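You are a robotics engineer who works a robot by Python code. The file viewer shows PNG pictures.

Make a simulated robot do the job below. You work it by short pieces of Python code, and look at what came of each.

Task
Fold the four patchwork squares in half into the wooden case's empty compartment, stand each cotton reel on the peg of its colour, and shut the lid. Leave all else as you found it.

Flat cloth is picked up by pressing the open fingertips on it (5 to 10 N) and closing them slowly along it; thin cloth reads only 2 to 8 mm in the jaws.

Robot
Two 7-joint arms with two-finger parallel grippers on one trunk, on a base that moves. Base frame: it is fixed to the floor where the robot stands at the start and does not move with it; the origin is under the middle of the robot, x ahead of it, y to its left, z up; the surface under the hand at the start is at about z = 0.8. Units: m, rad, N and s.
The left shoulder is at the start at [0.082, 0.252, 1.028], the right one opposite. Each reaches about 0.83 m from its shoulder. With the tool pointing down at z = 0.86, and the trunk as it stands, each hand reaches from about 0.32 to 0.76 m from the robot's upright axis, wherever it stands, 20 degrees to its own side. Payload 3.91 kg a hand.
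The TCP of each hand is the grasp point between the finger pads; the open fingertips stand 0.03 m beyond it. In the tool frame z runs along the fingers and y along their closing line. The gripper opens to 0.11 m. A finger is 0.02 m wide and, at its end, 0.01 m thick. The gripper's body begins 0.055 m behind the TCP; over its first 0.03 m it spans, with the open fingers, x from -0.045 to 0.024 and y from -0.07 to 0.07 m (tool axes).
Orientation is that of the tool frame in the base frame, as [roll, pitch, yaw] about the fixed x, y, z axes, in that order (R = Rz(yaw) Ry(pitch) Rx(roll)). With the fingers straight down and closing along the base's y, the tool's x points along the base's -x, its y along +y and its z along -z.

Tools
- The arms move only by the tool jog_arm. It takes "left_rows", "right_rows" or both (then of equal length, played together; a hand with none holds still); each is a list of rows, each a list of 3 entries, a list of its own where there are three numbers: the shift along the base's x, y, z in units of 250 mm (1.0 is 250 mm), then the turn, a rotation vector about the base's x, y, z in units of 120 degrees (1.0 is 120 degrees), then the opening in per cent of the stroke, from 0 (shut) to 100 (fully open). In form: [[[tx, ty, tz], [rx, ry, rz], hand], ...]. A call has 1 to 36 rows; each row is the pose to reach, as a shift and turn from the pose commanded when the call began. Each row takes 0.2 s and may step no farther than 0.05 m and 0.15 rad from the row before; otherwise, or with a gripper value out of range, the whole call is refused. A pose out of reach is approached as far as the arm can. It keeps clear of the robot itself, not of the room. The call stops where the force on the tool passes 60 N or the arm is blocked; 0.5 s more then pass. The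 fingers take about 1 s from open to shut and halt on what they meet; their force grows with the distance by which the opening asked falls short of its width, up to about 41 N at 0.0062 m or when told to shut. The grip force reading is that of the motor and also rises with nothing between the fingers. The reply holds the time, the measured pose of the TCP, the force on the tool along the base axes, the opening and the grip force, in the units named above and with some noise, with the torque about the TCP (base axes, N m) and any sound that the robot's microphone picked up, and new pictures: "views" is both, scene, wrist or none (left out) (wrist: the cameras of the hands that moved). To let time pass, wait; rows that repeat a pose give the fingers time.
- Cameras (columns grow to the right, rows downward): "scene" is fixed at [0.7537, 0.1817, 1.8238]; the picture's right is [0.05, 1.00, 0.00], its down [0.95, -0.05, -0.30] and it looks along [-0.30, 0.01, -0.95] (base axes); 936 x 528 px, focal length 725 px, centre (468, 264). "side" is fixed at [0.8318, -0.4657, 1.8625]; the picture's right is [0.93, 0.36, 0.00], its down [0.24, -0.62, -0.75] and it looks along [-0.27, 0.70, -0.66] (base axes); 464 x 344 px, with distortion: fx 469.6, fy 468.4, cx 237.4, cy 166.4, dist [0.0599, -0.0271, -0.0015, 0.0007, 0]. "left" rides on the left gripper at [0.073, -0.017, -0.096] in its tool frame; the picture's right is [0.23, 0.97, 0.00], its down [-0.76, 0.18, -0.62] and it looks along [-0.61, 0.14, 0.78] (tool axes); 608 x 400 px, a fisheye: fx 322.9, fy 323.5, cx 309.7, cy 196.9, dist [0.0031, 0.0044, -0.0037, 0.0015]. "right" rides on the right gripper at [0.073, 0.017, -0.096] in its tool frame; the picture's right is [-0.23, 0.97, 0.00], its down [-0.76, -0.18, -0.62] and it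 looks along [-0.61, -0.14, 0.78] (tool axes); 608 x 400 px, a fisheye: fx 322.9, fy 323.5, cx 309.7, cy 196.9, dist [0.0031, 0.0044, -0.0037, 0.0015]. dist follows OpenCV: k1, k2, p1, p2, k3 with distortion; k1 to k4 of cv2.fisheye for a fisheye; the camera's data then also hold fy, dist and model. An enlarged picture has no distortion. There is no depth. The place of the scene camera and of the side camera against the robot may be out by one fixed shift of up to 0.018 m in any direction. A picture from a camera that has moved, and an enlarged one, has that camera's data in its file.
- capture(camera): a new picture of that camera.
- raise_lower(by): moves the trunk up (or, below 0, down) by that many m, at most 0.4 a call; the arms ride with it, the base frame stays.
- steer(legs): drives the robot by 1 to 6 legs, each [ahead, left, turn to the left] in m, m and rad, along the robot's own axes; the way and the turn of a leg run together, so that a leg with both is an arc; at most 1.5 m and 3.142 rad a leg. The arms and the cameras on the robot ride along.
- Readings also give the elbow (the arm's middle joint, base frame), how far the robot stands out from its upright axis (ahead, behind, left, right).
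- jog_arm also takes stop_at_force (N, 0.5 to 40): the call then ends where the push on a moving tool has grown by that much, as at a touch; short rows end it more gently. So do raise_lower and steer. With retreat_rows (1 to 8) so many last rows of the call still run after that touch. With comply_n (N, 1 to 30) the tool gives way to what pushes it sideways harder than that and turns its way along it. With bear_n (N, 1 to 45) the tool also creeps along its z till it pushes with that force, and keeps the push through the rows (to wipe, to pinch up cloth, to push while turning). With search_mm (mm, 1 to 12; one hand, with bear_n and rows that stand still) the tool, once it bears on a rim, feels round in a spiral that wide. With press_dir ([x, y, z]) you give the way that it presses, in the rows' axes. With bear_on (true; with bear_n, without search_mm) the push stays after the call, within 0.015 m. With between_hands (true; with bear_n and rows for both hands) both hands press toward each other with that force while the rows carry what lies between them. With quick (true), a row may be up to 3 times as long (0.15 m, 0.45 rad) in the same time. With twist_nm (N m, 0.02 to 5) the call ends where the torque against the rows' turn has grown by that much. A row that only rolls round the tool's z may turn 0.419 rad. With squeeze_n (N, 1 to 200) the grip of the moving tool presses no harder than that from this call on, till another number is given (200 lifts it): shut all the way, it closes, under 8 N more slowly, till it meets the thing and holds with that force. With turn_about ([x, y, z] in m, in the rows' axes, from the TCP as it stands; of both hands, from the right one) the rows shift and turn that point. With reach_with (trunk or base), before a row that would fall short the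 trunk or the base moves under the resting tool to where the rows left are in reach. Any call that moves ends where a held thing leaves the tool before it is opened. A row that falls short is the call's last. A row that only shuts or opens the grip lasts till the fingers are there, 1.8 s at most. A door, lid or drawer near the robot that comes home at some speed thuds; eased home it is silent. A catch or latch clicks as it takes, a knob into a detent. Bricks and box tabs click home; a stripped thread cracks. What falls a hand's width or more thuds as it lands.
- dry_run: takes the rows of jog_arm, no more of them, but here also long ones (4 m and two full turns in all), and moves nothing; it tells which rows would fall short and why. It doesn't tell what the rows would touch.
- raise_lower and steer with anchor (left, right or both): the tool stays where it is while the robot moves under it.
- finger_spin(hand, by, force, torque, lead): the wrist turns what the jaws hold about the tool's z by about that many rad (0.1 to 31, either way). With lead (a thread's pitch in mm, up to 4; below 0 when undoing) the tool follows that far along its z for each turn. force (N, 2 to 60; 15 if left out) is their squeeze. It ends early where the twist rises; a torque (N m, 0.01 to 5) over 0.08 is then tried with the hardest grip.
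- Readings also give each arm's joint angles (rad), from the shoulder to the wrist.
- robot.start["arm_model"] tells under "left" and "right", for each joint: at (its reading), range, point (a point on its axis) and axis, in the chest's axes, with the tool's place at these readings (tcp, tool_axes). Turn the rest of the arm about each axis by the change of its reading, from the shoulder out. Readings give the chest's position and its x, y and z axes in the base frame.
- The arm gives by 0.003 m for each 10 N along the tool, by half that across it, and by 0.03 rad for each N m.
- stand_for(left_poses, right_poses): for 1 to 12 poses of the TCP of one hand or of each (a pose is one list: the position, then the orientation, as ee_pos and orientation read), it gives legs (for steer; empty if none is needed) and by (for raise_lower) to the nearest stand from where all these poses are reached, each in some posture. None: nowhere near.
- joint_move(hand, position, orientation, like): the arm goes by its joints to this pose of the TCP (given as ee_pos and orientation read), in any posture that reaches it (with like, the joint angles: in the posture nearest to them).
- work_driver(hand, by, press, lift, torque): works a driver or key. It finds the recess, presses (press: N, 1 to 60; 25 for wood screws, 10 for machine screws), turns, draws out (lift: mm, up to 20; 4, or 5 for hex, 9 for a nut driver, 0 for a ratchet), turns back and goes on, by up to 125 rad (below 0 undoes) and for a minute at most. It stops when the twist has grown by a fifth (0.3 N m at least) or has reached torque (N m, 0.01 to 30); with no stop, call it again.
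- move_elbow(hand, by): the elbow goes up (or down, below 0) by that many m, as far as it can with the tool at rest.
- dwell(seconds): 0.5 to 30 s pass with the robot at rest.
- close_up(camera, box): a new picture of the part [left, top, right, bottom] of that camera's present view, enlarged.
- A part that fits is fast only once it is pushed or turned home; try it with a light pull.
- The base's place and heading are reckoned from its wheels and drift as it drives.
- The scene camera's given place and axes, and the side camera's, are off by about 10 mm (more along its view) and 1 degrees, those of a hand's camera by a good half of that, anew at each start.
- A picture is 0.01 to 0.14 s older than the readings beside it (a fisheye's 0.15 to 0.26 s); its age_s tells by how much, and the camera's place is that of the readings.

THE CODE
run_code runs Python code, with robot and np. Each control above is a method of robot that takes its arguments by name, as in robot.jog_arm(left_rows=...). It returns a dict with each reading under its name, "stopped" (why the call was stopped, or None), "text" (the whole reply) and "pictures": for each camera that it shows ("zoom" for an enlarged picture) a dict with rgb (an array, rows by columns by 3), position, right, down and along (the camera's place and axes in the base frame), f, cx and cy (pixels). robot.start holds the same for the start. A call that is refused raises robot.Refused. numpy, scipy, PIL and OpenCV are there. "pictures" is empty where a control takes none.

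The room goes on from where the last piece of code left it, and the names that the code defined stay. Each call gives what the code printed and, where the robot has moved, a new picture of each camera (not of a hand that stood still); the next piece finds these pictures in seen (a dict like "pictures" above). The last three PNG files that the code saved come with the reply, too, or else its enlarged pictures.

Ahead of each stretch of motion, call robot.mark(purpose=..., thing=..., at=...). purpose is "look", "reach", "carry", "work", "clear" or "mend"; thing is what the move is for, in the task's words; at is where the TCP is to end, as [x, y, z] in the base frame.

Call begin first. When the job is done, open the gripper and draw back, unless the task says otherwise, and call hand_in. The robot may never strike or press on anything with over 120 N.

Request:
begin()

```text
The code runs in /workdir/runs/start0.
time: 0.0
left_ee_pos: [0.3489, 0.4217, 1.2086]
left_orientation: [3.14, -0.003, 3.136]
left_ft_force: [0.0, 0.0, 0.0]
left_wrist_torque: [0.0, 0.0, 0.0]
left_grip_width: 0.11
left_grasp_force: 0.1
left_joint angles: [0.771, 2.414, 0.257, 1.611, 2.473, -1.883, 0.222]
left_elbow: [0.0671, 0.4679, 1.2831]
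right_ee_pos: [0.4651, -0.0094, 1.2133]
right_orientation: [-3.135, 0.0, -3.136]
right_ft_force: [0.0, 0.0, 0.0]
right_wrist_torque: [0.0, 0.0, 0.0]
right_grip_width: 0.11
right_grasp_force: 0.1
right_joint angles: [2.92, 0.058, -1.525, 1.016, -0.935, 2.012, -2.028]
right_elbow: [0.325, -0.241, 1.2568]
trunk travel left (down, up): [-0.289, 0.226]
robot x, y, heading: [-0.0012, -0.0019, 0.001]
stands out: [0.52, 0.32, 0.54, 0.32]
chest position: [0.0659, -0.0001, 1.0394]
chest axes: [[0.8271, 0.0, -0.5621], [0.0, 1.0, 0.0], [0.5621, 0.0, 0.8271]]
at 0 s; pictures: scene, right, left, side
```

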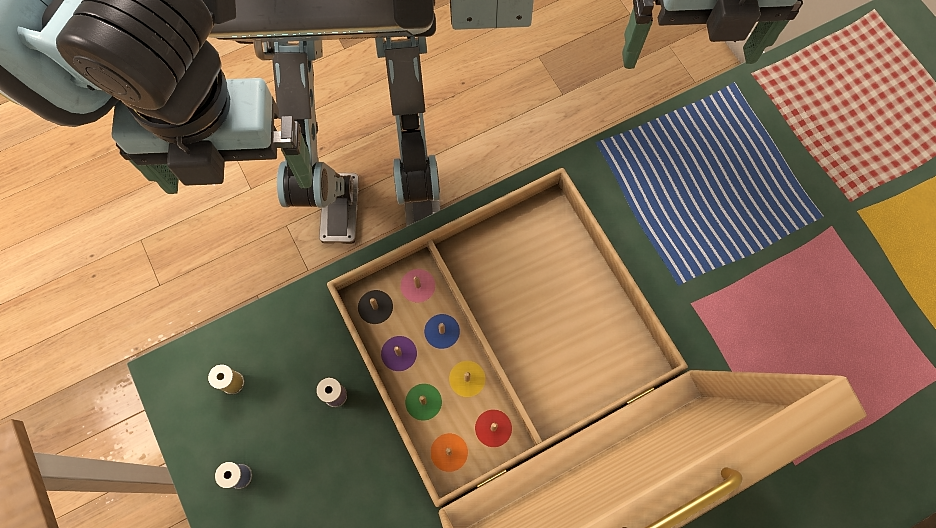

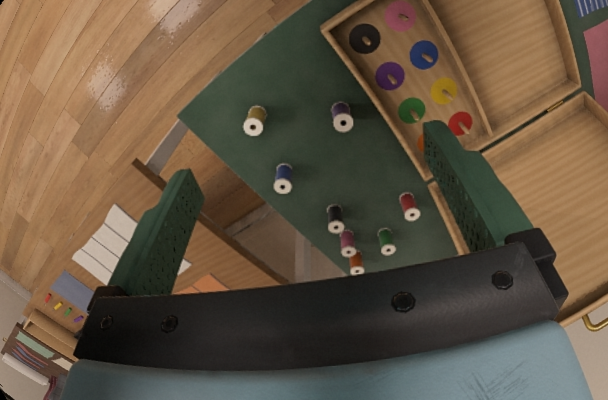

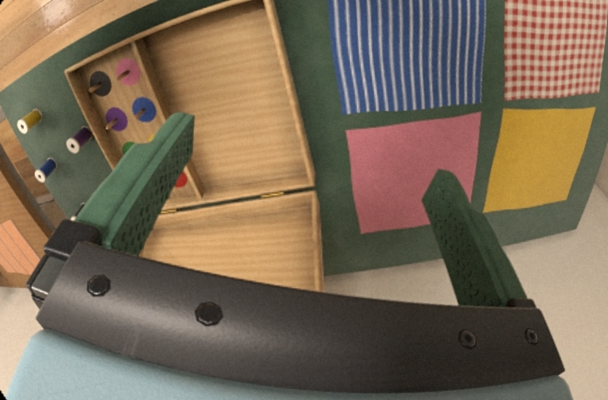

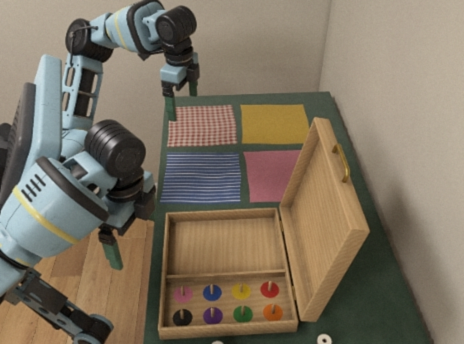

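```python
import json, pprint
s=robot.start
for k,v in s.items():
    if k=='pictures':
        for c,p in v.items():
            print(c,{a:(b if a!='rgb' else b.shape) for a,b in p.items()})
    else:
        print(k, v)
import os
print(os.getcwd(), os.listdir('.'))
```

```text
stopped None
text time: 0.0
left_ee_pos: [0.3489, 0.4217, 1.2086]
left_orientation: [3.14, -0.003, 3.136]
left_ft_force: [0.0, 0.0, 0.0]
left_wrist_torque: [0.0, 0.0, 0.0]
left_grip_width: 0.11
left_grasp_force: 0.1
left_joint angles: [0.771, 2.414, 0.257, 1.611, 2.473, -1.883, 0.222]
left_elbow: [0.0671, 0.4679, 1.2831]
right_ee_pos: [0.4651, -0.0094, 1.2133]
right_orientation: [-3.135, 0.0, -3.136]
right_ft_force: [0.0, 0.0, 0.0]
right_wrist_torque: [0.0, 0.0, 0.0]
right_grip_width: 0.11
right_grasp_force: 0.1
right_joint angles: [2.92, 0.058, -1.525, 1.016, -0.935, 2.012, -2.028]
right_elbow: [0.325, -0.241, 1.2568]
trunk travel left (down, up): [-0.289, 0.226]
robot x, y, heading: [-0.0012, -0.0019, 0.001]
stands out: [0.52, 0.32, 0.54, 0.32]
chest position: [0.0659, -0.0001, 1.0394]
chest axes: [[0.8271, 0.0, -0.5621], [0.0, 1.0, 0.0], [0.5621, 0.0, 0.8271]]
time 0.0
left_ee_pos [0.3489, 0.4217, 1.2086]
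left_orientation [3.14, -0.003, 3.136]
left_ft_force [0.0, 0.0, 0.0]
left_wrist_torque [0.0, 0.0, 0.0]
left_grip_width 0.11
left_grasp_force 0.1
left_joint angles [0.771, 2.414, 0.257, 1.611, 2.473, -1.883, 0.222]
left_elbow [0.0671, 0.4679, 1.2831]
right_ee_pos [0.4651, -0.0094, 1.2133]
right_orientation [-3.135, 0.0, -3.136]
right_ft_force [0.0, 0.0, 0.0]
right_wrist_torque [0.0, 0.0, 0.0]
right_grip_width 0.11
right_grasp_force 0.1
right_joint angles [2.92, 0.058, -1.525, 1.016, -0.935, 2.012, -2.028]
right_elbow [0.325, -0.241, 1.2568]
trunk travel left (down, up) [-0.289, 0.226]
robot x, y, heading [-0.0012, -0.0019, 0.001]
stands out [0.52, 0.32, 0.54, 0.32]
chest position [0.0659, -0.0001, 1.0394]
chest axes [[0.8271, 0.0, -0.5621], [0.0, 1.0, 0.0], [0.5621, 0.0, 0.8271]]
scene {'position': array([0.7537, 0.1817, 1.8238]), 'right': array([0.0482, 0.9988, 0.    ]), 'down': array([ 0.9527, -0.0459, -0.3003]), 'along': array([-0.2999,  0.0145, -0.9539]), 'f': 725.3, 'cx': 468.0, 'cy': 264.0, 'age_s': 0.03, 'rgb': (528, 936, 3)}
right {'position': array([0.3925, 0.0064, 1.309 ]), 'right': array([ 0.2222,  0.975 , -0.007 ]), 'down': array([ 0.762 , -0.1692,  0.625 ]), 'along': array([ 0.6083, -0.1442, -0.7805]), 'f': 322.9, 'cx': 309.7, 'cy': 196.9, 'fy': 323.5, 'dist': array([ 0.0031,  0.0044, -0.0037,  0.0015]), 'model': 'fisheye', 'age_s': 0.222, 'rgb': (400, 608, 3)}
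left {'position': array([0.2765, 0.4053, 1.3051]), 'right': array([-0.221 ,  0.9753,  0.0013]), 'down': array([0.7645, 0.1724, 0.6212]), 'along': array([ 0.6055,  0.1383, -0.7837]), 'f': 322.9, 'cx': 309.7, 'cy': 196.9, 'fy': 323.5, 'dist': array([ 0.0031,  0.0044, -0.0037,  0.0015]), 'model': 'fisheye', 'age_s': 0.24, 'rgb': (400, 608, 3)}
side {'position': array([ 0.8318, -0.4657,  1.8625]), 'right': array([0.9335, 0.3587, 0.    ]), 'down': array([ 0.2367, -0.6159, -0.7515]), 'along': array([-0.2696,  0.7015, -0.6598]), 'f': 469.6, 'cx': 237.4, 'cy': 166.4, 'fy': 468.4, 'dist': array([ 0.0599, -0.0271, -0.0015,  0.0007,  0.    ]), 'model': 'radial', 'age_s': 0.043, 'rgb': (344, 464, 3)}
arm_model {'left': {'at': [0.77074, 2.41327, 0.25621, 1.61059, 2.47296, -1.88304, 0.22201], 'range': [[-1.15192, 2.96706], [-0.40143, 2.56563], [-2.56563, 2.56563], [0.03491, 2.51327], [-2.86234, 2.86234], [-2.00713, 2.00713], [-3.00197, 3.00197]], 'point': [[0.02, 0.182, 0.0], [0.02, 0.252, 0.0], [-0.0319, 0.3185, 0.0535], [-0.1357, 0.4678, 0.202], [-0.092, 0.4664, 0.295], [0.0327, 0.4214, 0.4565], [0.0635, 0.4214, 0.4109]], 'axis': [[0.0, -1.0, 0.0], [0.7174, 0.0, 0.6966], [0.5199, -0.6656, -0.5354], [0.6303, 0.722, -0.2854], [-0.5967, 0.2154, -0.773], [-0.1867, -0.9741, -0.1273], [-0.5594, -0.0011, 0.8289]], 'slides': [False, False, False, False, False, False, False], 'tcp': [0.139, 0.4216, 0.299], 'tool_axes': [[-0.8289, 0.0059, -0.5594], [0.0043, 1.0, 0.0042], [0.5594, 0.0011, -0.8289]]}, 'right': {'at': [2.91994, 0.05829, -1.52542, 1.01508, -0.93532, 2.01219, -2.0279], 'range': [[-1.15192, 2.96706], [-0.40143, 2.56563], [-2.56563, 2.56563], [0.03491, 2.51327], [-2.86234, 2.86234], [-2.00713, 2.00713], [-3.00197, 3.00197]], 'point': [[0.02, -0.182, 0.0], [0.02, -0.252, 0.0], [0.0419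, -0.2578, 0.0972], [0.0921, -0.2415, 0.3261], [0.1069, -0.1785, 0.406], [0.1255, -0.0079, 0.5251], [0.1564, -0.0083, 0.4797]], 'axis': [[0.0, -1.0, 0.0], [0.9756, 0.0, -0.2198], [0.2194, -0.0583, 0.9739], [-0.9751, -0.0453, 0.217], [0.089, 0.8164, 0.5705], [-0.7422, 0.4363, -0.5087], [0.5625, -0.0069, -0.8267]], 'slides': [False, False, False, False, False, False, False], 'tcp': [0.2324, -0.0092, 0.3681], 'tool_axes': [[-0.8268, -0.0055, -0.5625], [-0.0007, 1.0, -0.0088], [0.5625, -0.0069, -0.8267]]}}
/workdir/runs/start0 ['now.json', '.link', '.new', '.mark', '.shown', 'printed.txt', 'pics']
at 0 s; pictures: none, as the robot has not moved
```

```python
import cv2
from PIL import Image
from scipy.spatial.transform import Rotation as Rot
np.set_printoptions(precision=4,suppress=True,linewidth=150)
def ray(p,u,v):
    m=p.get('model')
    f=p['f'];fy=p.get('fy',f)
    K=np.array([[f,0,p['cx']],[0,fy,p['cy']],[0,0,1.]])
    pt=np.array([[[u,v]]],float)
    if m=='fisheye':
        x,y=(u-p['cx'])/f,(v-p['cy'])/fy
        td=np.hypot(x,y);k=p['dist'];t=td
        for i in range(20):
            t=td/(1+k[0]*t**2+k[1]*t**4+k[2]*t**6+k[3]*t**8)
        d=np.array([x/td*np.sin(t),y/td*np.sin(t),np.cos(t)]) if td>1e-9 else np.array([0,0,1.])
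    elif m=='radial':
        x,y=cv2.undistortPoints(pt,K,np.array(p['dist']))[0,0]; d=np.array([x,y,1])
    else:
        d=np.array([(u-p['cx'])/f,(v-p['cy'])/fy,1])
    d=d[0]*np.array(p['right'])+d[1]*np.array(p['down'])+d[2]*np.array(p['along'])
    return np.array(p['position']),d/np.linalg.norm(d)
def onz(p,u,v,z):
    o,d=ray(p,u,v); return o+d*(z-o[2])/d[2]
def proj(p,X):
    X=np.atleast_2d(np.array(X,float))-p['position']
    c=np.stack([X@p['right'],X@p['down'],X@p['along']],1)
    m=p.get('model');f=p['f'];fy=p.get('fy',f)
    if m=='fisheye':
        r=np.hypot(c[:,0],c[:,1]);t=np.arctan2(r,c[:,2]);k=p['dist']
        td=t*(1+k[0]*t**2+k[1]*t**4+k[2]*t**6+k[3]*t**8)
        x=c[:,0]/np.maximum(r,1e-12)*td;y=c[:,1]/np.maximum(r,1e-12)*td
    else:
        x=c[:,0]/c[:,2];y=c[:,1]/c[:,2]
        if m=='radial':
            k1,k2,p1,p2,k3=p['dist'];r2=x*x+y*y;g=1+k1*r2+k2*r2**2+k3*r2**3
            x,y=x*g+2*p1*x*y+p2*(r2+2*x*x),y*g+p1*(r2+2*y*y)+2*p2*x*y
    return np.stack([x*f+p['cx'],y*fy+p['cy']],1)
def tri(obs):
    A=np.zeros((3,3));b=np.zeros(3)
    rs=[ray(*o) for o in obs]
    for o,d in rs:
        M=np.eye(3)-np.outer(d,d);A+=M;b+=M@o
    X=np.linalg.solve(A,b)
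    return X,[float(np.linalg.norm(np.cross(X-o,d))) for o,d in rs]
def save(img,name,scale=1):
    im=Image.fromarray(np.ascontiguousarray(img).astype(np.uint8))
    if scale!=1: im=im.resize((int(im.width*scale),int(im.height*scale)),Image.BICUBIC)
    im.save(name)
P0=robot.start['pictures']
z1=robot.close_up(camera='side',box=[130,70,464,344])
z2=robot.close_up(camera='scene',box=[300,150,720,528])
z3=robot.close_up(camera='right',box=[220,80,460,290])
for z in (z1,z2,z3):
    print({a:(b if a!='rgb' else b.shape) for a,b in z['pictures']['zoom'].items()})
print(z1['text'])
```

```text
{'position': array([ 0.8318, -0.4657,  1.8625]), 'right': array([0.9335, 0.3587, 0.    ]), 'down': array([ 0.2367, -0.6159, -0.7515]), 'along': array([-0.2696,  0.7015, -0.6598]), 'f': 598.7, 'cx': 161.7, 'cy': 122.5, 'age_s': 0.043, 'rgb': (348, 464, 3)}
{'position': array([0.7537, 0.1817, 1.8238]), 'right': array([0.0482, 0.9988, 0.    ]), 'down': array([ 0.9527, -0.0459, -0.3003]), 'along': array([-0.2999,  0.0145, -0.9539]), 'f': 1013.2, 'cx': 409.3, 'cy': 159.2, 'age_s': 0.03, 'rgb': (528, 936, 3)}
{'position': array([0.3925, 0.0064, 1.309 ]), 'right': array([ 0.2222,  0.975 , -0.007 ]), 'down': array([ 0.762 , -0.1692,  0.625 ]), 'along': array([ 0.6083, -0.1442, -0.7805]), 'f': 736.4, 'cx': 219.6, 'cy': 336.7, 'age_s': 0.222, 'rgb': (608, 608, 3)}
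1.27 times; it has an f, cx and cy of its own
at 0 s; pictures: 002_zoom.png, 003_zoom.png, 004_zoom.png
```

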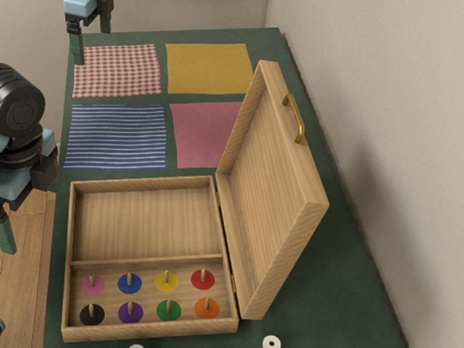

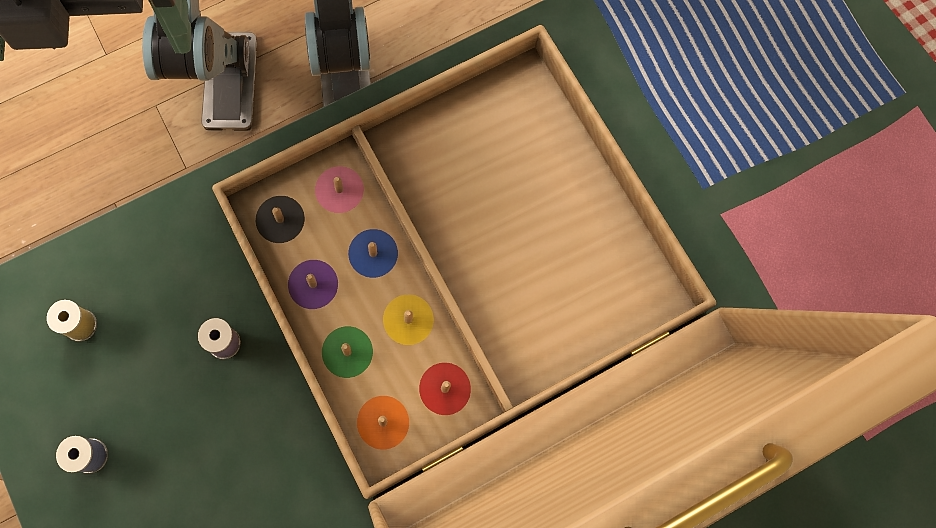

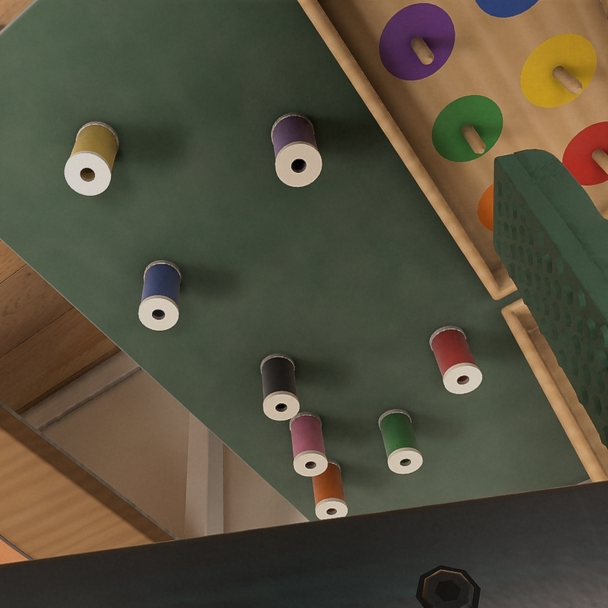

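```python
Z={}
def cu(cam,box,name=None):
    r=robot.close_up(camera=cam,box=box); p=r['pictures']['zoom']
    if name: Z[name]=p
    return p
Z['side1']=z1['pictures']['zoom'];Z['scene1']=z2['pictures']['zoom'];Z['right1']=z3['pictures']['zoom']
cu('left',[320,0,608,260],'left1')
cu('left',[40,0,340,240],'left2')
cu('right',[300,0,608,220],'right2')
```

```text
at 0 s; pictures: 005_zoom.png, 006_zoom.png, 007_zoom.png
```

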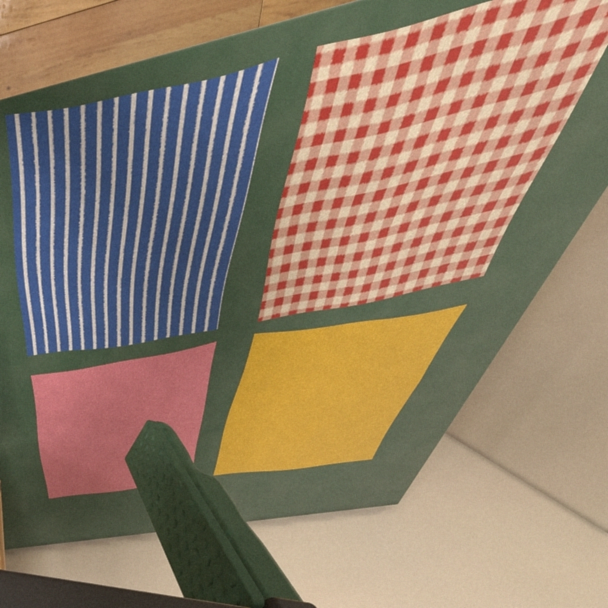

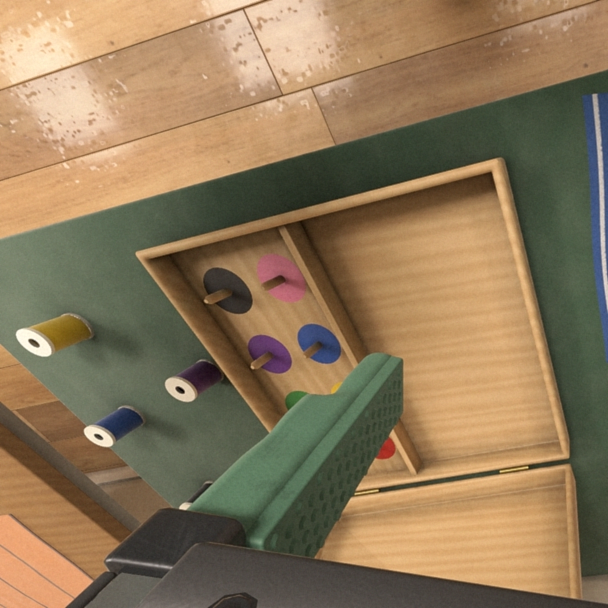

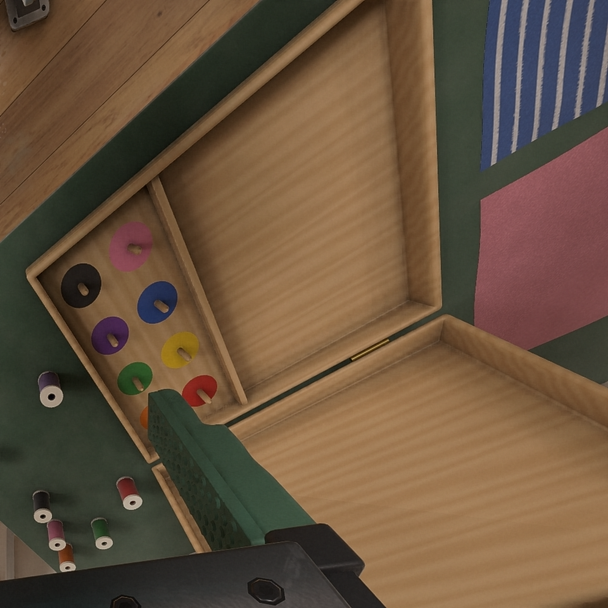

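```python
cu('scene',[560,0,936,300],'scene2')
cu('side',[150,85,340,215],'side2')
cu('side',[150,200,340,344],'side3')
```

```text
at 0 s; pictures: 008_zoom.png, 009_zoom.png, 010_zoom.png
```

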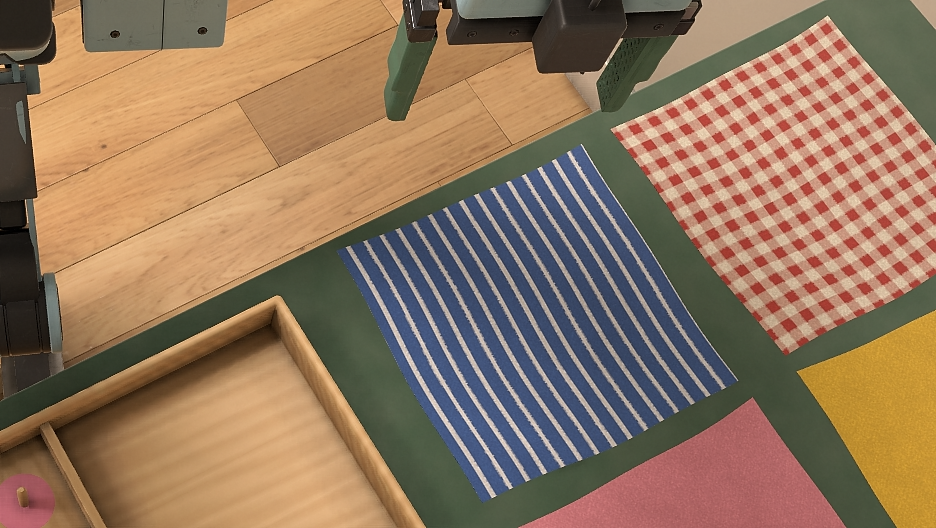

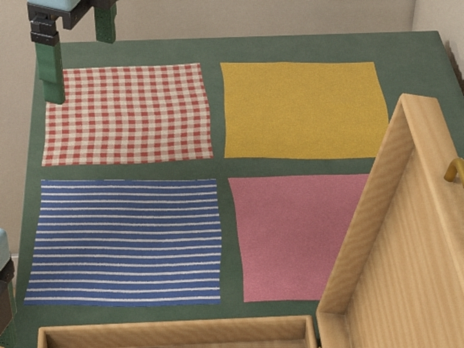

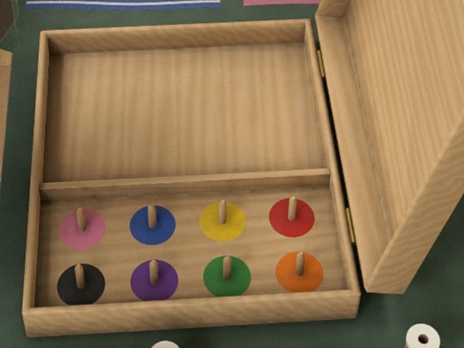

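```python
from scipy.optimize import least_squares
camof=lambda n:n.rstrip('0123456789')
OBS={
'A':[('scene1',213,187),('left2',136,254),('right2',25,272),('side3',23,311)],
'B':[('scene1',542,25),('left2',503,157),('side3',41,30)],
'C':[('scene1',716,304),('left2',570,458),('right2',442,309),('side3',311,19)],
'D':[('scene1',368,498),('right2',151,463),('side3',360,293)],
'b_nr':[('scene2',337,250),('left1',6,114),('side2',24,305)],
'b_nl':[('scene2',583,144),('left1',279,57),('side2',41,180)],
'b_fl':[('scene2',738,379),('left1',218,329),('side2',217,179)],
'b_fr':[('scene2',487,501),('left1',28,356),('side2',220,304),('right2',481,171)],
'p_nr':[('scene1',721,214),('left1',31,375),('side2',244,302),('right2',481,200)],
'p_nl':[('scene2',753,397),('left1',216,341),('side2',228,178)],
'r_nr':[('scene2',611,129),('left1',317,46),('side2',42,165)],
'r_fr':[('scene2',786,355),('left1',258,321),('side2',213,158)],
'r_fl':[('left1',485,275),('side2',199,63)],
'y_nr':[('scene2',797,371),('left1',253,333),('side2',225,157)],
'y_nl':[('left1',466,304),('side2',220,62)],
'y_fl':[('left1',373,459),('side2',374,62)],
'p_fr':[('scene1',865,440),('left1',49,498)],
'black':[('scene1',280,219),('left2',228,290),('right2',81,285),('side3',81,284)],
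'pink':[('scene1',339.5,190),('left2',281,278),('right2',131,246),('side3',82,228)],
'purple':[('scene1',313,284),('left2',269,354),('right2',110,335),('side3',154,280),('right1',417,41)],
'blue':[('scene1',373,253),('left2',320,344),('right2',157,302),('side3',153,224)],
'green':[('scene1',347.5,352),('right2',134.5,378),('side3',227,276),('right1',467.5,128)],
'yellow':[('scene1',408.5,320),('right2',180,349),('side3',222,221),('right1',558,70)],
'red':[('scene1',445,389),('right2',199,390),('side3',292,217)],
'orange':[('scene1',383,422),('side3',299,272)],
'Ry':[('scene1',64,317),('left2',35,342),('right1',88,174)],
'Rpu':[('scene1',215,335),('left2',181,389),('right1',298,165),('right2',51,397)],
'Rb':[('scene1',74,454),('left2',100,436),('right1',159,314)],
'Rr':[('right1',462,379),('right2',133,502),('side3',423,339)],
}
def adj(p,c):
    q=dict(p);R=Rot.from_rotvec(c[3:6]).as_matrix()
    q['position']=np.array(p['position'])+c[:3]
    for k in('right','down','along'): q[k]=R@np.array(p[k])
    return q
cams=['scene','side','left','right'];names=list(OBS)
X0=np.array([tri([(Z[n],u,v) for n,u,v in OBS[k]])[0] for k in names])
def res(x):
    C={c:x[6*i:6*i+6] for i,c in enumerate(cams)};X=x[24:].reshape(-1,3);r=[]
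    for k,Xk in zip(names,X):
        for n,u,v in OBS[k]:
            r+=list((proj(adj(Z[n],C[camof(n)]),Xk)[0]-[u,v])/1.0)
    for c in cams:
        sp,sr=(0.012,0.015) if c in('scene','side') else (0.004,0.008)
        r+=list(C[c][:3]/sp)+list(C[c][3:]/sr)
    zz=np.array([X[i][2] for i,k in enumerate(names) if k[1:2]=='_']); r+=list((zz-zz.mean())/0.001)
    zz=np.array([X[i][2] for i,k in enumerate(names) if k in 'ABCD']); r+=list((zz-zz.mean())/0.001)
    return np.array(r)
sol=least_squares(res,np.r_[np.zeros(24),X0.ravel()],loss='soft_l1')
CAL={c:sol.x[6*i:6*i+6] for i,c in enumerate(cams)}
PT=dict(zip(names,sol.x[24:].reshape(-1,3)))
print(CAL);print(np.sqrt(np.mean(sol.fun**2)),np.abs(sol.fun).max())
for k,x in zip(names,X0):print(k,PT[k],x)
```

```text
{'scene': array([ 0.0034,  0.0015, -0.0218,  0.002 ,  0.0115, -0.0096]), 'side': array([ 0.0017, -0.0033,  0.0021,  0.002 , -0.0062, -0.003 ]), 'left': array([ 0.0025,  0.0005, -0.0031, -0.0145, -0.001 ,  0.0062]), 'right': array([-0.0035, -0.0003,  0.0062,  0.012 ,  0.0077,  0.0021])}
0.5994991807717824 3.398723420271949
A [0.4612 0.0083 0.8458] [0.4604 0.0042 0.8446]
B [0.3041 0.3501 0.8445] [0.2979 0.3511 0.8394]
C [0.6057 0.4855 0.8457] [0.6055 0.4848 0.8433]
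D [0.7609 0.1471 0.8453] [0.7603 0.1412 0.8521]
b_nr [0.2454 0.4101 0.8032] [0.2389 0.4115 0.7987]
b_nl [0.1517 0.6424 0.803 ] [0.1447 0.6449 0.8023]
b_fl [0.3856 0.7345 0.8036] [0.3822 0.7342 0.8099]
b_fr [0.4798 0.5041 0.8031] [0.4791 0.5047 0.7977]
p_nr [0.5076 0.5169 0.8032] [0.507  0.5168 0.799 ]
p_nl [0.4017 0.7433 0.8033] [0.3974 0.7429 0.809 ]
r_nr [0.1382 0.6706 0.8034] [0.1331 0.6708 0.8075]
r_fr [0.3653 0.7796 0.8032] [0.361  0.7784 0.8101]
r_fl [0.2544 1.0062 0.8033] [0.2548 0.9806 0.8301]
y_nr [0.3808 0.7852 0.8034] [0.3768 0.7834 0.8115]
y_nl [0.2866 1.018  0.8034] [0.2859 0.9919 0.8311]
y_fl [0.5212 1.1137 0.8032] [0.5142 1.0906 0.8254]
p_fr [0.736  0.6204 0.8032] [0.7397 0.6269 0.8028]
black [0.491  0.0701 0.8189] [0.4905 0.0666 0.8166]
pink [0.4637 0.1303 0.8192] [0.4631 0.127  0.8166]
purple [0.5586 0.101  0.8194] [0.5596 0.0967 0.8186]
blue [0.5314 0.1616 0.8187] [0.531  0.1584 0.8165]
green [0.6266 0.1325 0.818 ] [0.6265 0.1243 0.828 ]
yellow [0.599  0.1928 0.8173] [0.5991 0.1837 0.827 ]
red [0.6667 0.224  0.817 ] [0.6662 0.2166 0.8242]
orange [0.694  0.1634 0.8183] [0.6935 0.158  0.8274]
Ry [ 0.5843 -0.128   0.8564] [ 0.5907 -0.1408  0.84  ]
Rpu [0.6095 0.0117 0.856 ] [0.6161 0.0049 0.8452]
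Rb [ 0.7083 -0.1131  0.8558] [ 0.7182 -0.1252  0.8405]
Rr [0.8299 0.1153 0.8551] [0.8201 0.1059 0.8688]
at 0 s; pictures: none, as the robot has not moved
```

```python
TH=np.arctan2(*( (PT['D']-PT['A']+PT['C']-PT['B'])[[1,0]]))
TH2=np.arctan2(*( (PT['B']-PT['A']+PT['C']-PT['D'])[[1,0]]))-np.pi/2
print(np.degrees([TH,TH2])); TH=(TH+TH2)/2
RT=Rot.from_euler('z',TH).as_matrix()
toT=lambda X:np.array(X)@RT
toB=lambda X:RT@np.array(X,float)
for k in PT:print(k,toT(PT[k]))
def A_(n): return adj(Z[n],CAL[camof(n)])
for c in cams: Z[c+'0']=P0[c]
print('table edge',[toT(onz(A_('scene0'),u,v,0.801)) for u,v in[(128,362),(188,527),(598,134),(905,0)]])
print('table far', [toT(onz(A_('side0'),u,v,0.801)) for u,v in[(330,92),(430,343),(170,96)]], toT(onz(A_('left1'),398,504,0.801)))
print('toes',[onz(A_('scene0'),u,v,0.02) for u,v in[(320,242),(356,242),(338,175)]])
print('divider',toT(tri([(A_('scene1'),357,128),(A_('left2'),284,227),(A_('side3'),41,186)])[0]),toT(tri([(A_('scene1'),508,408),(A_('left2'),415,473),(A_('side3'),329,172),(A_('right2'),245,402)])[0]))
print('floor corner',[toT(x) if i==0 else x for i,x in enumerate(tri([(A_('scene1'),535,52),(A_('right2'),386,-2),(A_('side3'),62,54)]))])
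print('floor corner',[toT(x) if i==0 else x for i,x in enumerate(tri([(A_('scene1'),694,305),(A_('right2'),409,301),(A_('left2'),560,441)]))])
cu('side',[260,100,390,330],'side4')
cu('scene',[640,340,900,528],'scene3')
cu('scene',[340,240,540,490],'scene4');
```

```text
[24.5194 24.6633]
A [ 0.4228 -0.1844  0.8458]
B [0.4222 0.1918 0.8445]
C [0.7528 0.1894 0.8457]
D [ 0.7531 -0.1829  0.8453]
b_nr [0.3938 0.2707 0.8032]
b_nl [0.4053 0.521  0.803 ]
b_fl [0.6563 0.5074 0.8036]
b_fr [0.646  0.2587 0.8031]
p_nr [0.6767 0.2587 0.8032]
p_nl [0.6746 0.5087 0.8033]
r_nr [0.4047 0.5523 0.8034]
r_fr [0.6565 0.5569 0.8032]
r_fl [0.65   0.8091 0.8033]
y_nr [0.673  0.5555 0.8034]
y_nl [0.6843 0.8064 0.8034]
y_fl [0.9374 0.7958 0.8032]
p_fr [0.9274 0.2579 0.8032]
black [ 0.4756 -0.1406  0.8189]
pink [ 0.4758 -0.0745  0.8192]
purple [ 0.55   -0.1406  0.8194]
blue [ 0.5505 -0.0742  0.8187]
green [ 0.6249 -0.1403  0.818 ]
yellow [ 0.6248 -0.074   0.8173]
red [ 0.6994 -0.0738  0.817 ]
orange [ 0.699  -0.1403  0.8183]
Ry [ 0.478  -0.3595  0.8564]
Rpu [ 0.5591 -0.243   0.856 ]
Rb [ 0.597  -0.3976  0.8558]
Rr [ 0.8026 -0.2405  0.8551]
table edge [array([ 0.3812, -0.4785,  0.801 ]), array([ 0.6229, -0.4829,  0.801 ]), array([0.3827, 0.2823, 0.801 ]), array([0.4076, 0.8583, 0.801 ])]
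table far [array([1.0654, 0.8825, 0.801 ]), array([ 1.0648, -0.2306,  0.801 ]), array([0.4002, 0.8896, 0.801 ])] [1.0648 0.8864 0.801 ]
toes [array([ 0.0919, -0.1628,  0.02  ]), array([ 0.0973, -0.069 ,  0.02  ]), array([-0.0974, -0.1155,  0.02  ])]
divider [ 0.4321 -0.0312  0.8376] [ 0.7436 -0.0319  0.837 ]
floor corner [array([0.443 , 0.1734, 0.8238]), [0.004012184857090897, 0.0009936925833631135, 0.004238424049816037]]
floor corner [array([0.7424, 0.1787, 0.817 ]), [0.0008591456002473622, 0.0005179268638858391, 0.0006169672444624503]]
at 0 s; pictures: 011_zoom.png, 012_zoom.png, 013_zoom.png
```

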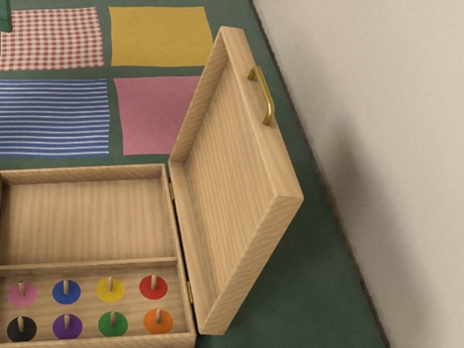

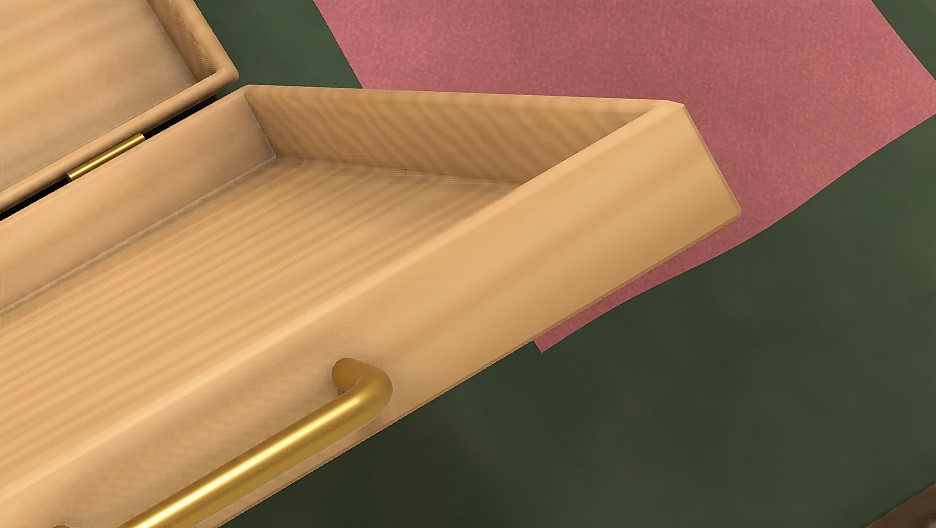

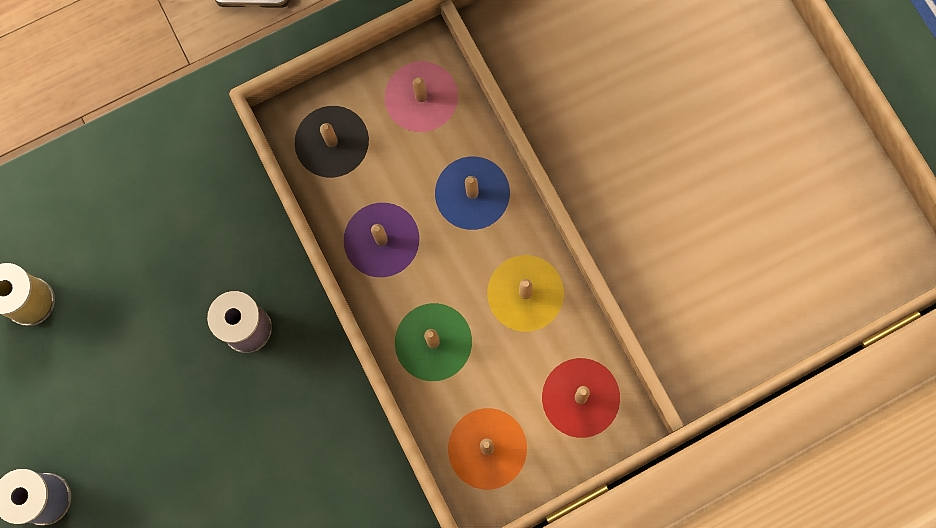

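```python
def tT(*obs):
    X,e=tri([(A_(n) if isinstance(n,str) else n,u,v) for n,u,v in obs]);return toT(X),np.round(e,4)
print('lid top left inner',tT(('scene3',680,102),('side4',222,26)))
print('lid top left outer',tT(('scene3',741,211),('side4',243,29)))
print('lid bottom left',tT(('scene3',246,85),('side4',169,161),('right2',447,315)))
print('handle foot left',tT(('scene3',347,374),('side4',251,76)))
print('handle bend left',tT(('scene3',378,392),('side4',257,70)))
def onplane(p,u,v,ax,val):
    o,d=ray(p,u,v);o=toT(o);d=toT(d);return o+d*(val-o[ax])/d[ax]
print([onplane(A_('side4'),u,v,1,-0.184) for u,v in[(278,196),(304,198),(199,334),(223,335)]])
print('peg tips',[tT(('scene4',a,b),('side3',c,d))for a,b,c,d in[(326,128,78,265),(419,83,80,209),(471,181,152,206),(525,285,223,202),(486,445,301,253)]])
# arm model
AM=robot.start['arm_model']
def fk_chest(h,q,full=False):
    m=AM[h];R=np.eye(3);t=np.zeros(3);pts=[];axs=[]
    for i in range(7):
        a=np.array(m['axis'][i]);a=a/np.linalg.norm(a);p=np.array(m['point'][i])
        pts.append(R@p+t);axs.append(R@a)
        Ri=Rot.from_rotvec(a*(q[i]-m['at'][i])).as_matrix()
        t=R@(p-Ri@p)+t;R=R@Ri
    T=np.array(m['tool_axes']).T
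    out=(R@np.array(m['tcp'])+t,R@T)
    return out+(np.array(pts),np.array(axs)) if full else out
s=robot.start
CA=np.array(s['chest axes']).T;CP=np.array(s['chest position'])
for h in('left','right'):
    p,R,pts,ax=fk_chest(h,s[h+'_joint angles'],True)
    print(CA@p+CP,s[h+'_ee_pos'],Rot.from_matrix(CA@R).as_euler('xyz'));print(pts@CA.T+CP)
```

```text
lid top left inner (array([0.8273, 0.1903, 1.1724]), array([0.0004, 0.0004]))
lid top left outer (array([0.8641, 0.1907, 1.1645]), array([0.0004, 0.0004]))
lid bottom left (array([0.7579, 0.1869, 0.8553]), array([0.0009, 0.0011, 0.0005]))
handle foot left (array([0.8456, 0.0522, 1.1762]), array([0.0001, 0.0001]))
handle bend left (array([0.8532, 0.0539, 1.1863]), array([0.0006, 0.0006]))
[array([ 0.8289, -0.184 ,  1.1712]), array([ 0.8641, -0.184 ,  1.1649]), array([ 0.7574, -0.184 ,  0.8477]), array([ 0.7965, -0.184 ,  0.8407])]
peg tips [(array([ 0.4757, -0.14  ,  0.8528]), array([0.0005, 0.0005])), (array([ 0.4762, -0.0737,  0.8517]), array([0.0006, 0.0006])), (array([ 0.5505, -0.0739,  0.8514]), array([0.0001, 0.0001])), (array([ 0.6251, -0.0746,  0.8528]), array([0.0001, 0.0001])), (array([ 0.6993, -0.1403,  0.8535]), array([0.0002, 0.0002]))]
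[0.3488 0.4212 1.2088] [0.3489, 0.4217, 1.2086] [ 3.1396 -0.0027  3.135 ]
[[0.0824 0.1819 1.0282]
 [0.0824 0.2519 1.0282]
 [0.0696 0.3183 1.1016]
 [0.0671 0.4675 1.2829]
 [0.1555 0.466  1.3353]
 [0.3494 0.4208 1.3988]
 [0.3492 0.4208 1.3438]]
[ 0.4647 -0.009   1.2131] [0.4651, -0.0094, 1.2133] [-3.1345  0.0005 -3.1347]
[[ 0.0824 -0.1821  1.0282]
 [ 0.0824 -0.2521  1.0282]
 [ 0.1552 -0.2579  1.0962]
 [ 0.3254 -0.2415  1.2574]
 [ 0.3824 -0.1784  1.3151]
 [ 0.4645 -0.0077  1.4031]
 [ 0.4646 -0.0081  1.3482]]
at 0 s; pictures: none, as the robot has not moved
```

```python
R0=np.diag([-1.,1,-1])
def RT_(tilt=0,yaw=0,pitch=0):
    # tool orientation in table frame; tilt>0: wrist leans to -v ; pitch>0: wrist leans to -u
    return Rot.from_euler('z',yaw,degrees=True).as_matrix()@Rot.from_euler('x',tilt,degrees=True).as_matrix()@Rot.from_euler('y',-pitch,degrees=True).as_matrix()@R0
def poseB(pT,R): return list(map(float,toB(pT)))+list(map(float,Rot.from_matrix(RT@R).as_euler('xyz')))
print(RT_(25)[:,2],RT_(0,0,20)[:,2])
def tcp_from_tip(tip,R): return np.array(tip)-0.03*R[:,2]
for nm,(uc,vc) in dict(blue=(0.525,0.389),pink=(0.801,0.383),red=(0.528,0.68),yellow=(0.805,0.675)).items():
    L=[poseB([uc+0.095,vc,0.833],RT_()),poseB([uc+0.095,vc,0.96],RT_())]
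    Rr=[poseB([uc-0.095,vc,0.833],RT_()),poseB([uc-0.095,vc,0.96],RT_())]
    L2=[poseB(tcp_from_tip([0.683,0.035,0.825],RT_(25)),RT_(25))];R2=[poseB(tcp_from_tip([0.493,0.035,0.825],RT_(25)),RT_(25))]
    for a,b in((L,Rr),(L+L2,Rr+R2)):
        r=robot.stand_for(left_poses=a,right_poses=b);print(nm,r['text'] if isinstance(r,dict) else r)
```

```text
[ 0.      0.4226 -0.9063] [ 0.342   0.     -0.9397]
blue legs: [[-0.075, 0.3, 0.0], [0.0, 0.0, 0.262]]
by: 0.0
blue legs: None
by: None
pink legs: [[0.15, 0.45, 0.0], [0.0, 0.0, 0.262]]
by: 0.1
pink legs: None
by: None
red legs: [[-0.225, 0.675, 0.0]]
by: 0.0
red legs: None
by: None
yellow legs: [[0.075, 0.6, 0.0], [0.0, 0.0, 0.524]]
by: 0.1
yellow legs: None
by: None
at 0 s; pictures: scene, side
```

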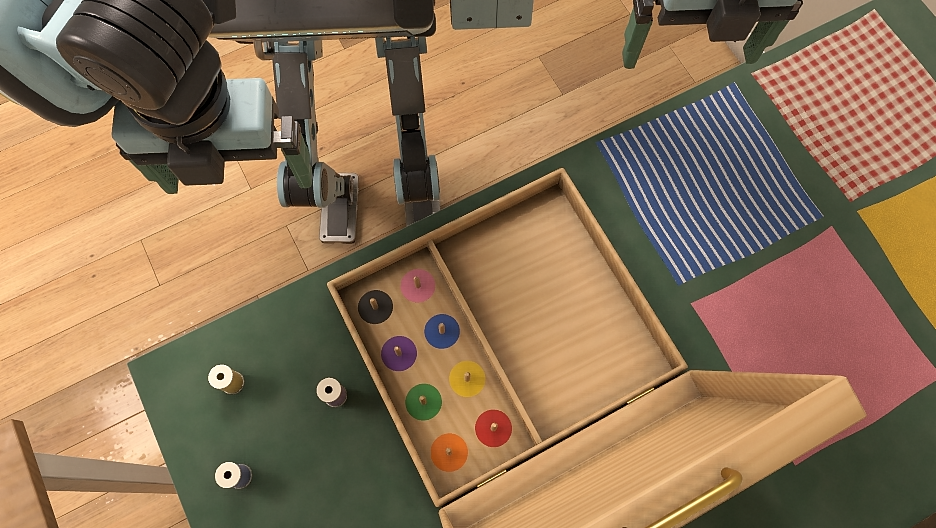

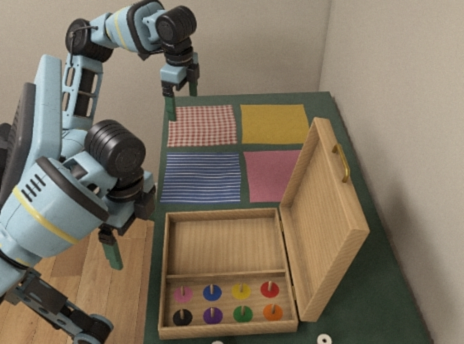

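```python
def ik(h,pc,Rc,q0,iters=80,qref=None):
    lim=np.array(AM[h]['range']);q=np.array(q0,float)
    for it in range(iters):
        p,R,pts,ax=fk_chest(h,q,True)
        e=np.r_[pc-p,0.3*Rot.from_matrix(Rc@R.T).as_rotvec()]
        J=np.vstack([np.cross(ax,p-pts).T,0.3*ax.T])
        Ji=J.T@np.linalg.inv(J@J.T+1e-4*np.eye(6))
        dq=Ji@e
        mid=lim.mean(1);half=(lim[:,1]-lim[:,0])/2
        g=-((q-mid)/half)**5*0.15 if qref is None else 0.2*(qref-q)
        if it<iters-10:dq+=(np.eye(7)-Ji@J)@g
        n=np.abs(dq).max()
        if n>0.3:dq*=0.3/n
        q=np.clip(q+dq,lim[:,0],lim[:,1])
    p,R=fk_chest(h,q)
    return q,np.linalg.norm(pc-p)+0.3*np.linalg.norm(Rot.from_matrix(Rc@R.T).as_rotvec())
def shoulder(st,h):
    u,v,ps=st;c,s_=np.cos(np.radians(ps)),np.sin(np.radians(ps));y=0.252 if h=='left' else -0.252
    return np.array([u+0.082*c-y*s_,v+0.082*s_+y*c,1.028])
def wd(st,h,tip,R): return np.linalg.norm(np.array(tip)-0.22*R[:,2]-shoulder(st,h))
def legs2T(legs):
    x=np.zeros(3)
    for a,l,t in legs:
        c,s_=np.cos(x[2]),np.sin(x[2]);x+=[a*c-l*s_,a*s_+l*c,t]
    return toT([x[0],x[1],0])[:2],np.degrees(x[2]-TH)
import itertools
cl=dict(blue=(0.525,0.389),pink=(0.801,0.383),red=(0.528,0.68),yellow=(0.805,0.675))
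for nm,(uc,vc) in cl.items():
  for far,near in(('left','right'),('right','left')):
    for mode in('fwd','rev'):
        W=[(far,[uc+0.095,vc,0.8],RT_()),(near,[uc-0.095,vc,0.8],RT_())]
        if mode=='fwd':W+=[(far,[0.683,0.035,0.825],RT_(22)),(near,[0.493,0.035,0.825],RT_(22))]
        else:W+=[(far,[0.683,0.0,0.92],RT_(-22)),(near,[0.493,0.0,0.92],RT_(-22))]
        best=[]
        for st in itertools.product(np.arange(0,0.23,0.02),np.arange(-0.1,0.8,0.02),range(-40,41,5)):
            if min(np.hypot(w[1][0]-st[0],w[1][1]-st[1]) for w in W)<0.34:continue
            best.append((max(wd(st,*w) for w in W),st))
        best.sort();print(nm,'far',far,mode,round(best[0][0],3),np.round(best[0][1],2))
for far in('left','right'):
    F=[poseB(tcp_from_tip([0.683,0.035,0.825],RT_(22)),RT_(22))];N=[poseB(tcp_from_tip([0.493,0.035,0.825],RT_(22)),RT_(22))]
    r=robot.stand_for(left_poses=F if far=='left' else N,right_poses=N if far=='left' else F);print(far,r['legs'],r['by'],legs2T(r['legs']) if r['legs'] is not None else None)
    uc,vc=cl['blue']
    F2=[poseB([uc+0.095,vc,0.833],RT_())];N2=[poseB([uc-0.095,vc,0.833],RT_())]
    r=robot.stand_for(left_poses=F+F2 if far=='left' else N+N2,right_poses=N+N2 if far=='left' else F+F2);print(far,r['legs'],r['by'],legs2T(r['legs']) if r['legs'] is not None else None)
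```

```text
blue far left fwd 0.561 [  0.16   0.18 -25.  ]
blue far left rev 0.527 [  0.16   0.18 -10.  ]
blue far right fwd 0.562 [ 0.14  0.06 35.  ]
blue far right rev 0.495 [ 0.18  0.14 30.  ]
pink far left fwd 0.617 [  0.22   0.28 -20.  ]
pink far left rev 0.572 [  0.22   0.3  -10.  ]
pink far right fwd 0.621 [ 0.18  0.18 35.  ]
pink far right rev 0.565 [ 0.22  0.26 30.  ]
red far left fwd 0.629 [  0.22   0.38 -40.  ]
red far left rev 0.596 [  0.22   0.4  -25.  ]
red far right fwd 0.644 [ 0.22  0.24 35.  ]
red far right rev 0.587 [ 0.22  0.28 40.  ]
yellow far left fwd 0.727 [ 0.22  0.24 20.  ]
yellow far left rev 0.679 [ 0.22  0.34 10.  ]
yellow far right fwd 0.7 [ 0.22  0.3  40.  ]
yellow far right rev 0.649 [ 0.22  0.36 40.  ]
left [[0.075, 0.075, 0.0]] 0.0 (array([0.0994, 0.037 ]), np.float64(-24.59132746742191))
left None None None
right [[0.15, 0.225, 0.0]] 0.0 (array([0.23  , 0.1422]), np.float64(-24.59132746742191))
right None None None
at 0 s; pictures: scene, side
```

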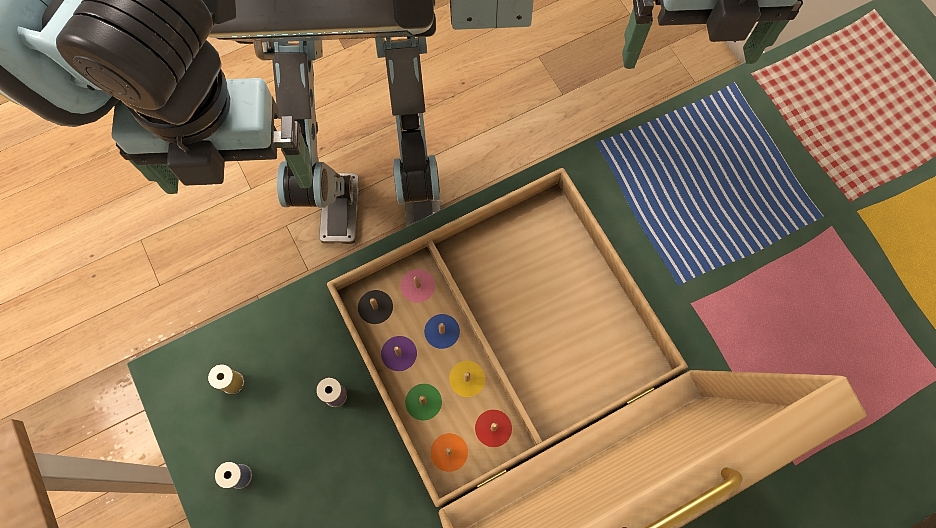

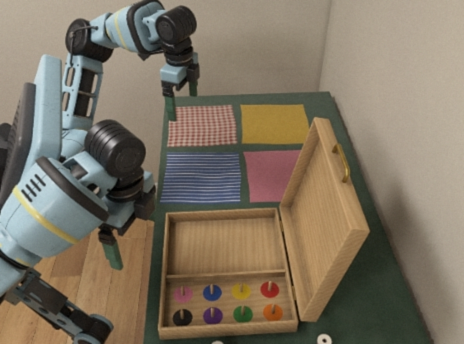

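```python
LAST=robot.start
def curpose(h,r=None):
    r=r or LAST
    return np.array(r[h+'_ee_pos']),Rot.from_euler('xyz',r[h+'_orientation']).as_matrix()
def row(p0,R0_,p,R,op):
    return [list(map(float,(np.array(p)-p0)/0.25)),list(map(float,Rot.from_matrix(R@R0_.T).as_rotvec()/np.radians(120))),float(op)]
def hyp(st,p,R):
    Rz=Rot.from_euler('z',-st[2],degrees=True).as_matrix()
    x,y,hd=LAST['robot x, y, heading'];Rb=Rot.from_euler('z',hd).as_matrix()
    return Rb@Rz@(np.array(p)-[st[0],st[1],0])+[x,y,0],Rb@Rz@R
def dry_hyp(st,L,Rr):
    kw={}
    for h,W in(('left',L),('right',Rr)):
        if W:
            p0,Rc=curpose(h);kw[h+'_rows']=[row(p0,Rc,*hyp(st,tcp_from_tip(t,R),R),40) for t,R in W]
    return robot.dry_run(**kw)
def clothpath(uc,vc,du,tilt=22):
    return [([uc+du,vc,0.95],RT_()),([uc+du,vc,0.8],RT_()),([uc+du,vc,0.96],RT_()),([0.588+du,0.2,0.94],RT_(tilt)),([0.588+du,0.035,0.825],RT_(tilt))]
r=dry_hyp((0.16,0.18,-25),clothpath(*cl['blue'],0.095),clothpath(*cl['blue'],-0.095));print(r)
r=dry_hyp((0.1,0.15,-15),clothpath(*cl['blue'],0.095),clothpath(*cl['blue'],-0.095));print(r['text'])
r=dry_hyp((0.1,0.1,25),clothpath(*cl['blue'],-0.095),clothpath(*cl['blue'],0.095));print(r['text'])
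```

```text
{'stopped': None, 'text': "left hand would fall short: row 5 (row 5: joint 2, 6 at its end (1 is at the shoulder); short by 0.165 m and 0.0 rad; another posture of the arm reaches the last pose; with reach_with the robot looks for a place from which the rows are in reach)\nright hand would fall short: row 1, 2, 3, 4 (row 1: the arm would meet the robot's body; short by 0.459 m and 0.401 rad; another posture of the arm reaches the last pose; with reach_with the robot looks for a place from which the rows are in reach)", 'left hand would fall short': 'row 5 (row 5: joint 2, 6 at its end (1 is at the shoulder); short by 0.165 m and 0.0 rad; another posture of the arm reaches the last pose; with reach_with the robot looks for a place from which the rows are in reach)', 'right hand would fall short': "row 1, 2, 3, 4 (row 1: the arm would meet the robot's body; short by 0.459 m and 0.401 rad; another posture of the arm reaches the last pose; with reach_with the robot looks for a place from which the rows are in reach)", 'pictures': {}}
left hand would fall short: row 4, 5 (row 4: joint 2, 6 at its end (1 is at the shoulder); short by 0.039 m and 0.07 rad; another posture of the arm reaches the last pose; with reach_with the robot looks for a place from which the rows are in reach)
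right hand would fall short: row 1, 2, 3, 4 (row 1: the arm would meet the robot's body; short by 0.406 m and 0.227 rad; another posture of the arm reaches the last pose; with reach_with the robot looks for a place from which the rows are in reach)
left hand would fall short: row 4, 5 (row 4: joint 2 at its end (1 is at the shoulder); short by 0.203 m and 0.384 rad; no clear posture reaches the last pose from here; it does with the base 0.0 m ahead and -0.2 to the left; with reach_with the robot looks for a place from which the rows are in reach)
at 0 s; pictures: scene, side
```

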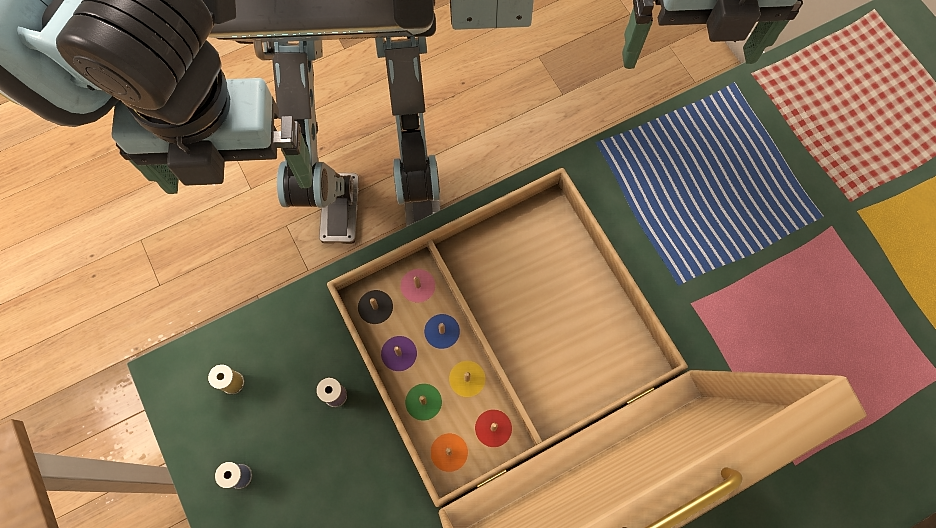

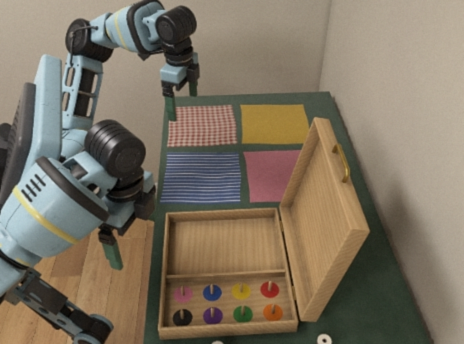

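```python
def ikR(h,p,R,q0,**k): # robot frame
    return ik(h,CA.T@(np.array(p)-CP),CA.T@R,q0,**k)
def margin(h,q):
    lim=np.array(AM[h]['range']);return np.minimum(q-lim[:,0],lim[:,1]-q)
def pts_R(h,q):
    p,R,pts,ax=fk_chest(h,q,True);return np.vstack([pts,p])@CA.T+CP
rng=np.random.default_rng(0)
def sols(h,p,R,n=40):
    lim=np.array(AM[h]['range']);out=[]
    for i in range(n):
        q,e=ikR(h,p,R,rng.uniform(lim[:,0],lim[:,1]),iters=60)
        if e<1e-3 and not any(np.abs(q-o).max()<0.25 for o in out):out.append(q)
    return out
Ry25=Rot.from_euler('z',25,degrees=True).as_matrix()
for h,p in(('left',[0.58,0.08,0.83]),('right',[0.41,0.0,0.83])):
    for q in sorted(sols(h,p,Ry25@R0),key=lambda q:q[0]):
        print(h,np.round(q,2),'elbow',np.round(pts_R(h,q)[3],2),'margin',margin(h,q).min().round(2))
```

```text
left [ 1.84  0.27 -1.09  1.41  1.18 -1.88  1.44] elbow [0.4  0.31 0.94] margin 0.12
left [ 2.09  0.34 -1.48  1.41  1.49 -1.63  1.5 ] elbow [0.41 0.33 1.01] margin 0.38
left [ 2.19  0.34 -1.64  1.41 -1.54  1.52 -1.64] elbow [0.41 0.33 1.03] margin 0.49
right [ 2.22  0.26 -1.65  1.93  1.6  -1.49  1.24] elbow [ 0.41 -0.31  1.04] margin 0.52
right [ 2.27  0.25 -1.69  1.93 -1.52  1.45 -1.91] elbow [ 0.41 -0.31  1.06] margin 0.56
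at 0 s; pictures: none, as the robot has not moved
```

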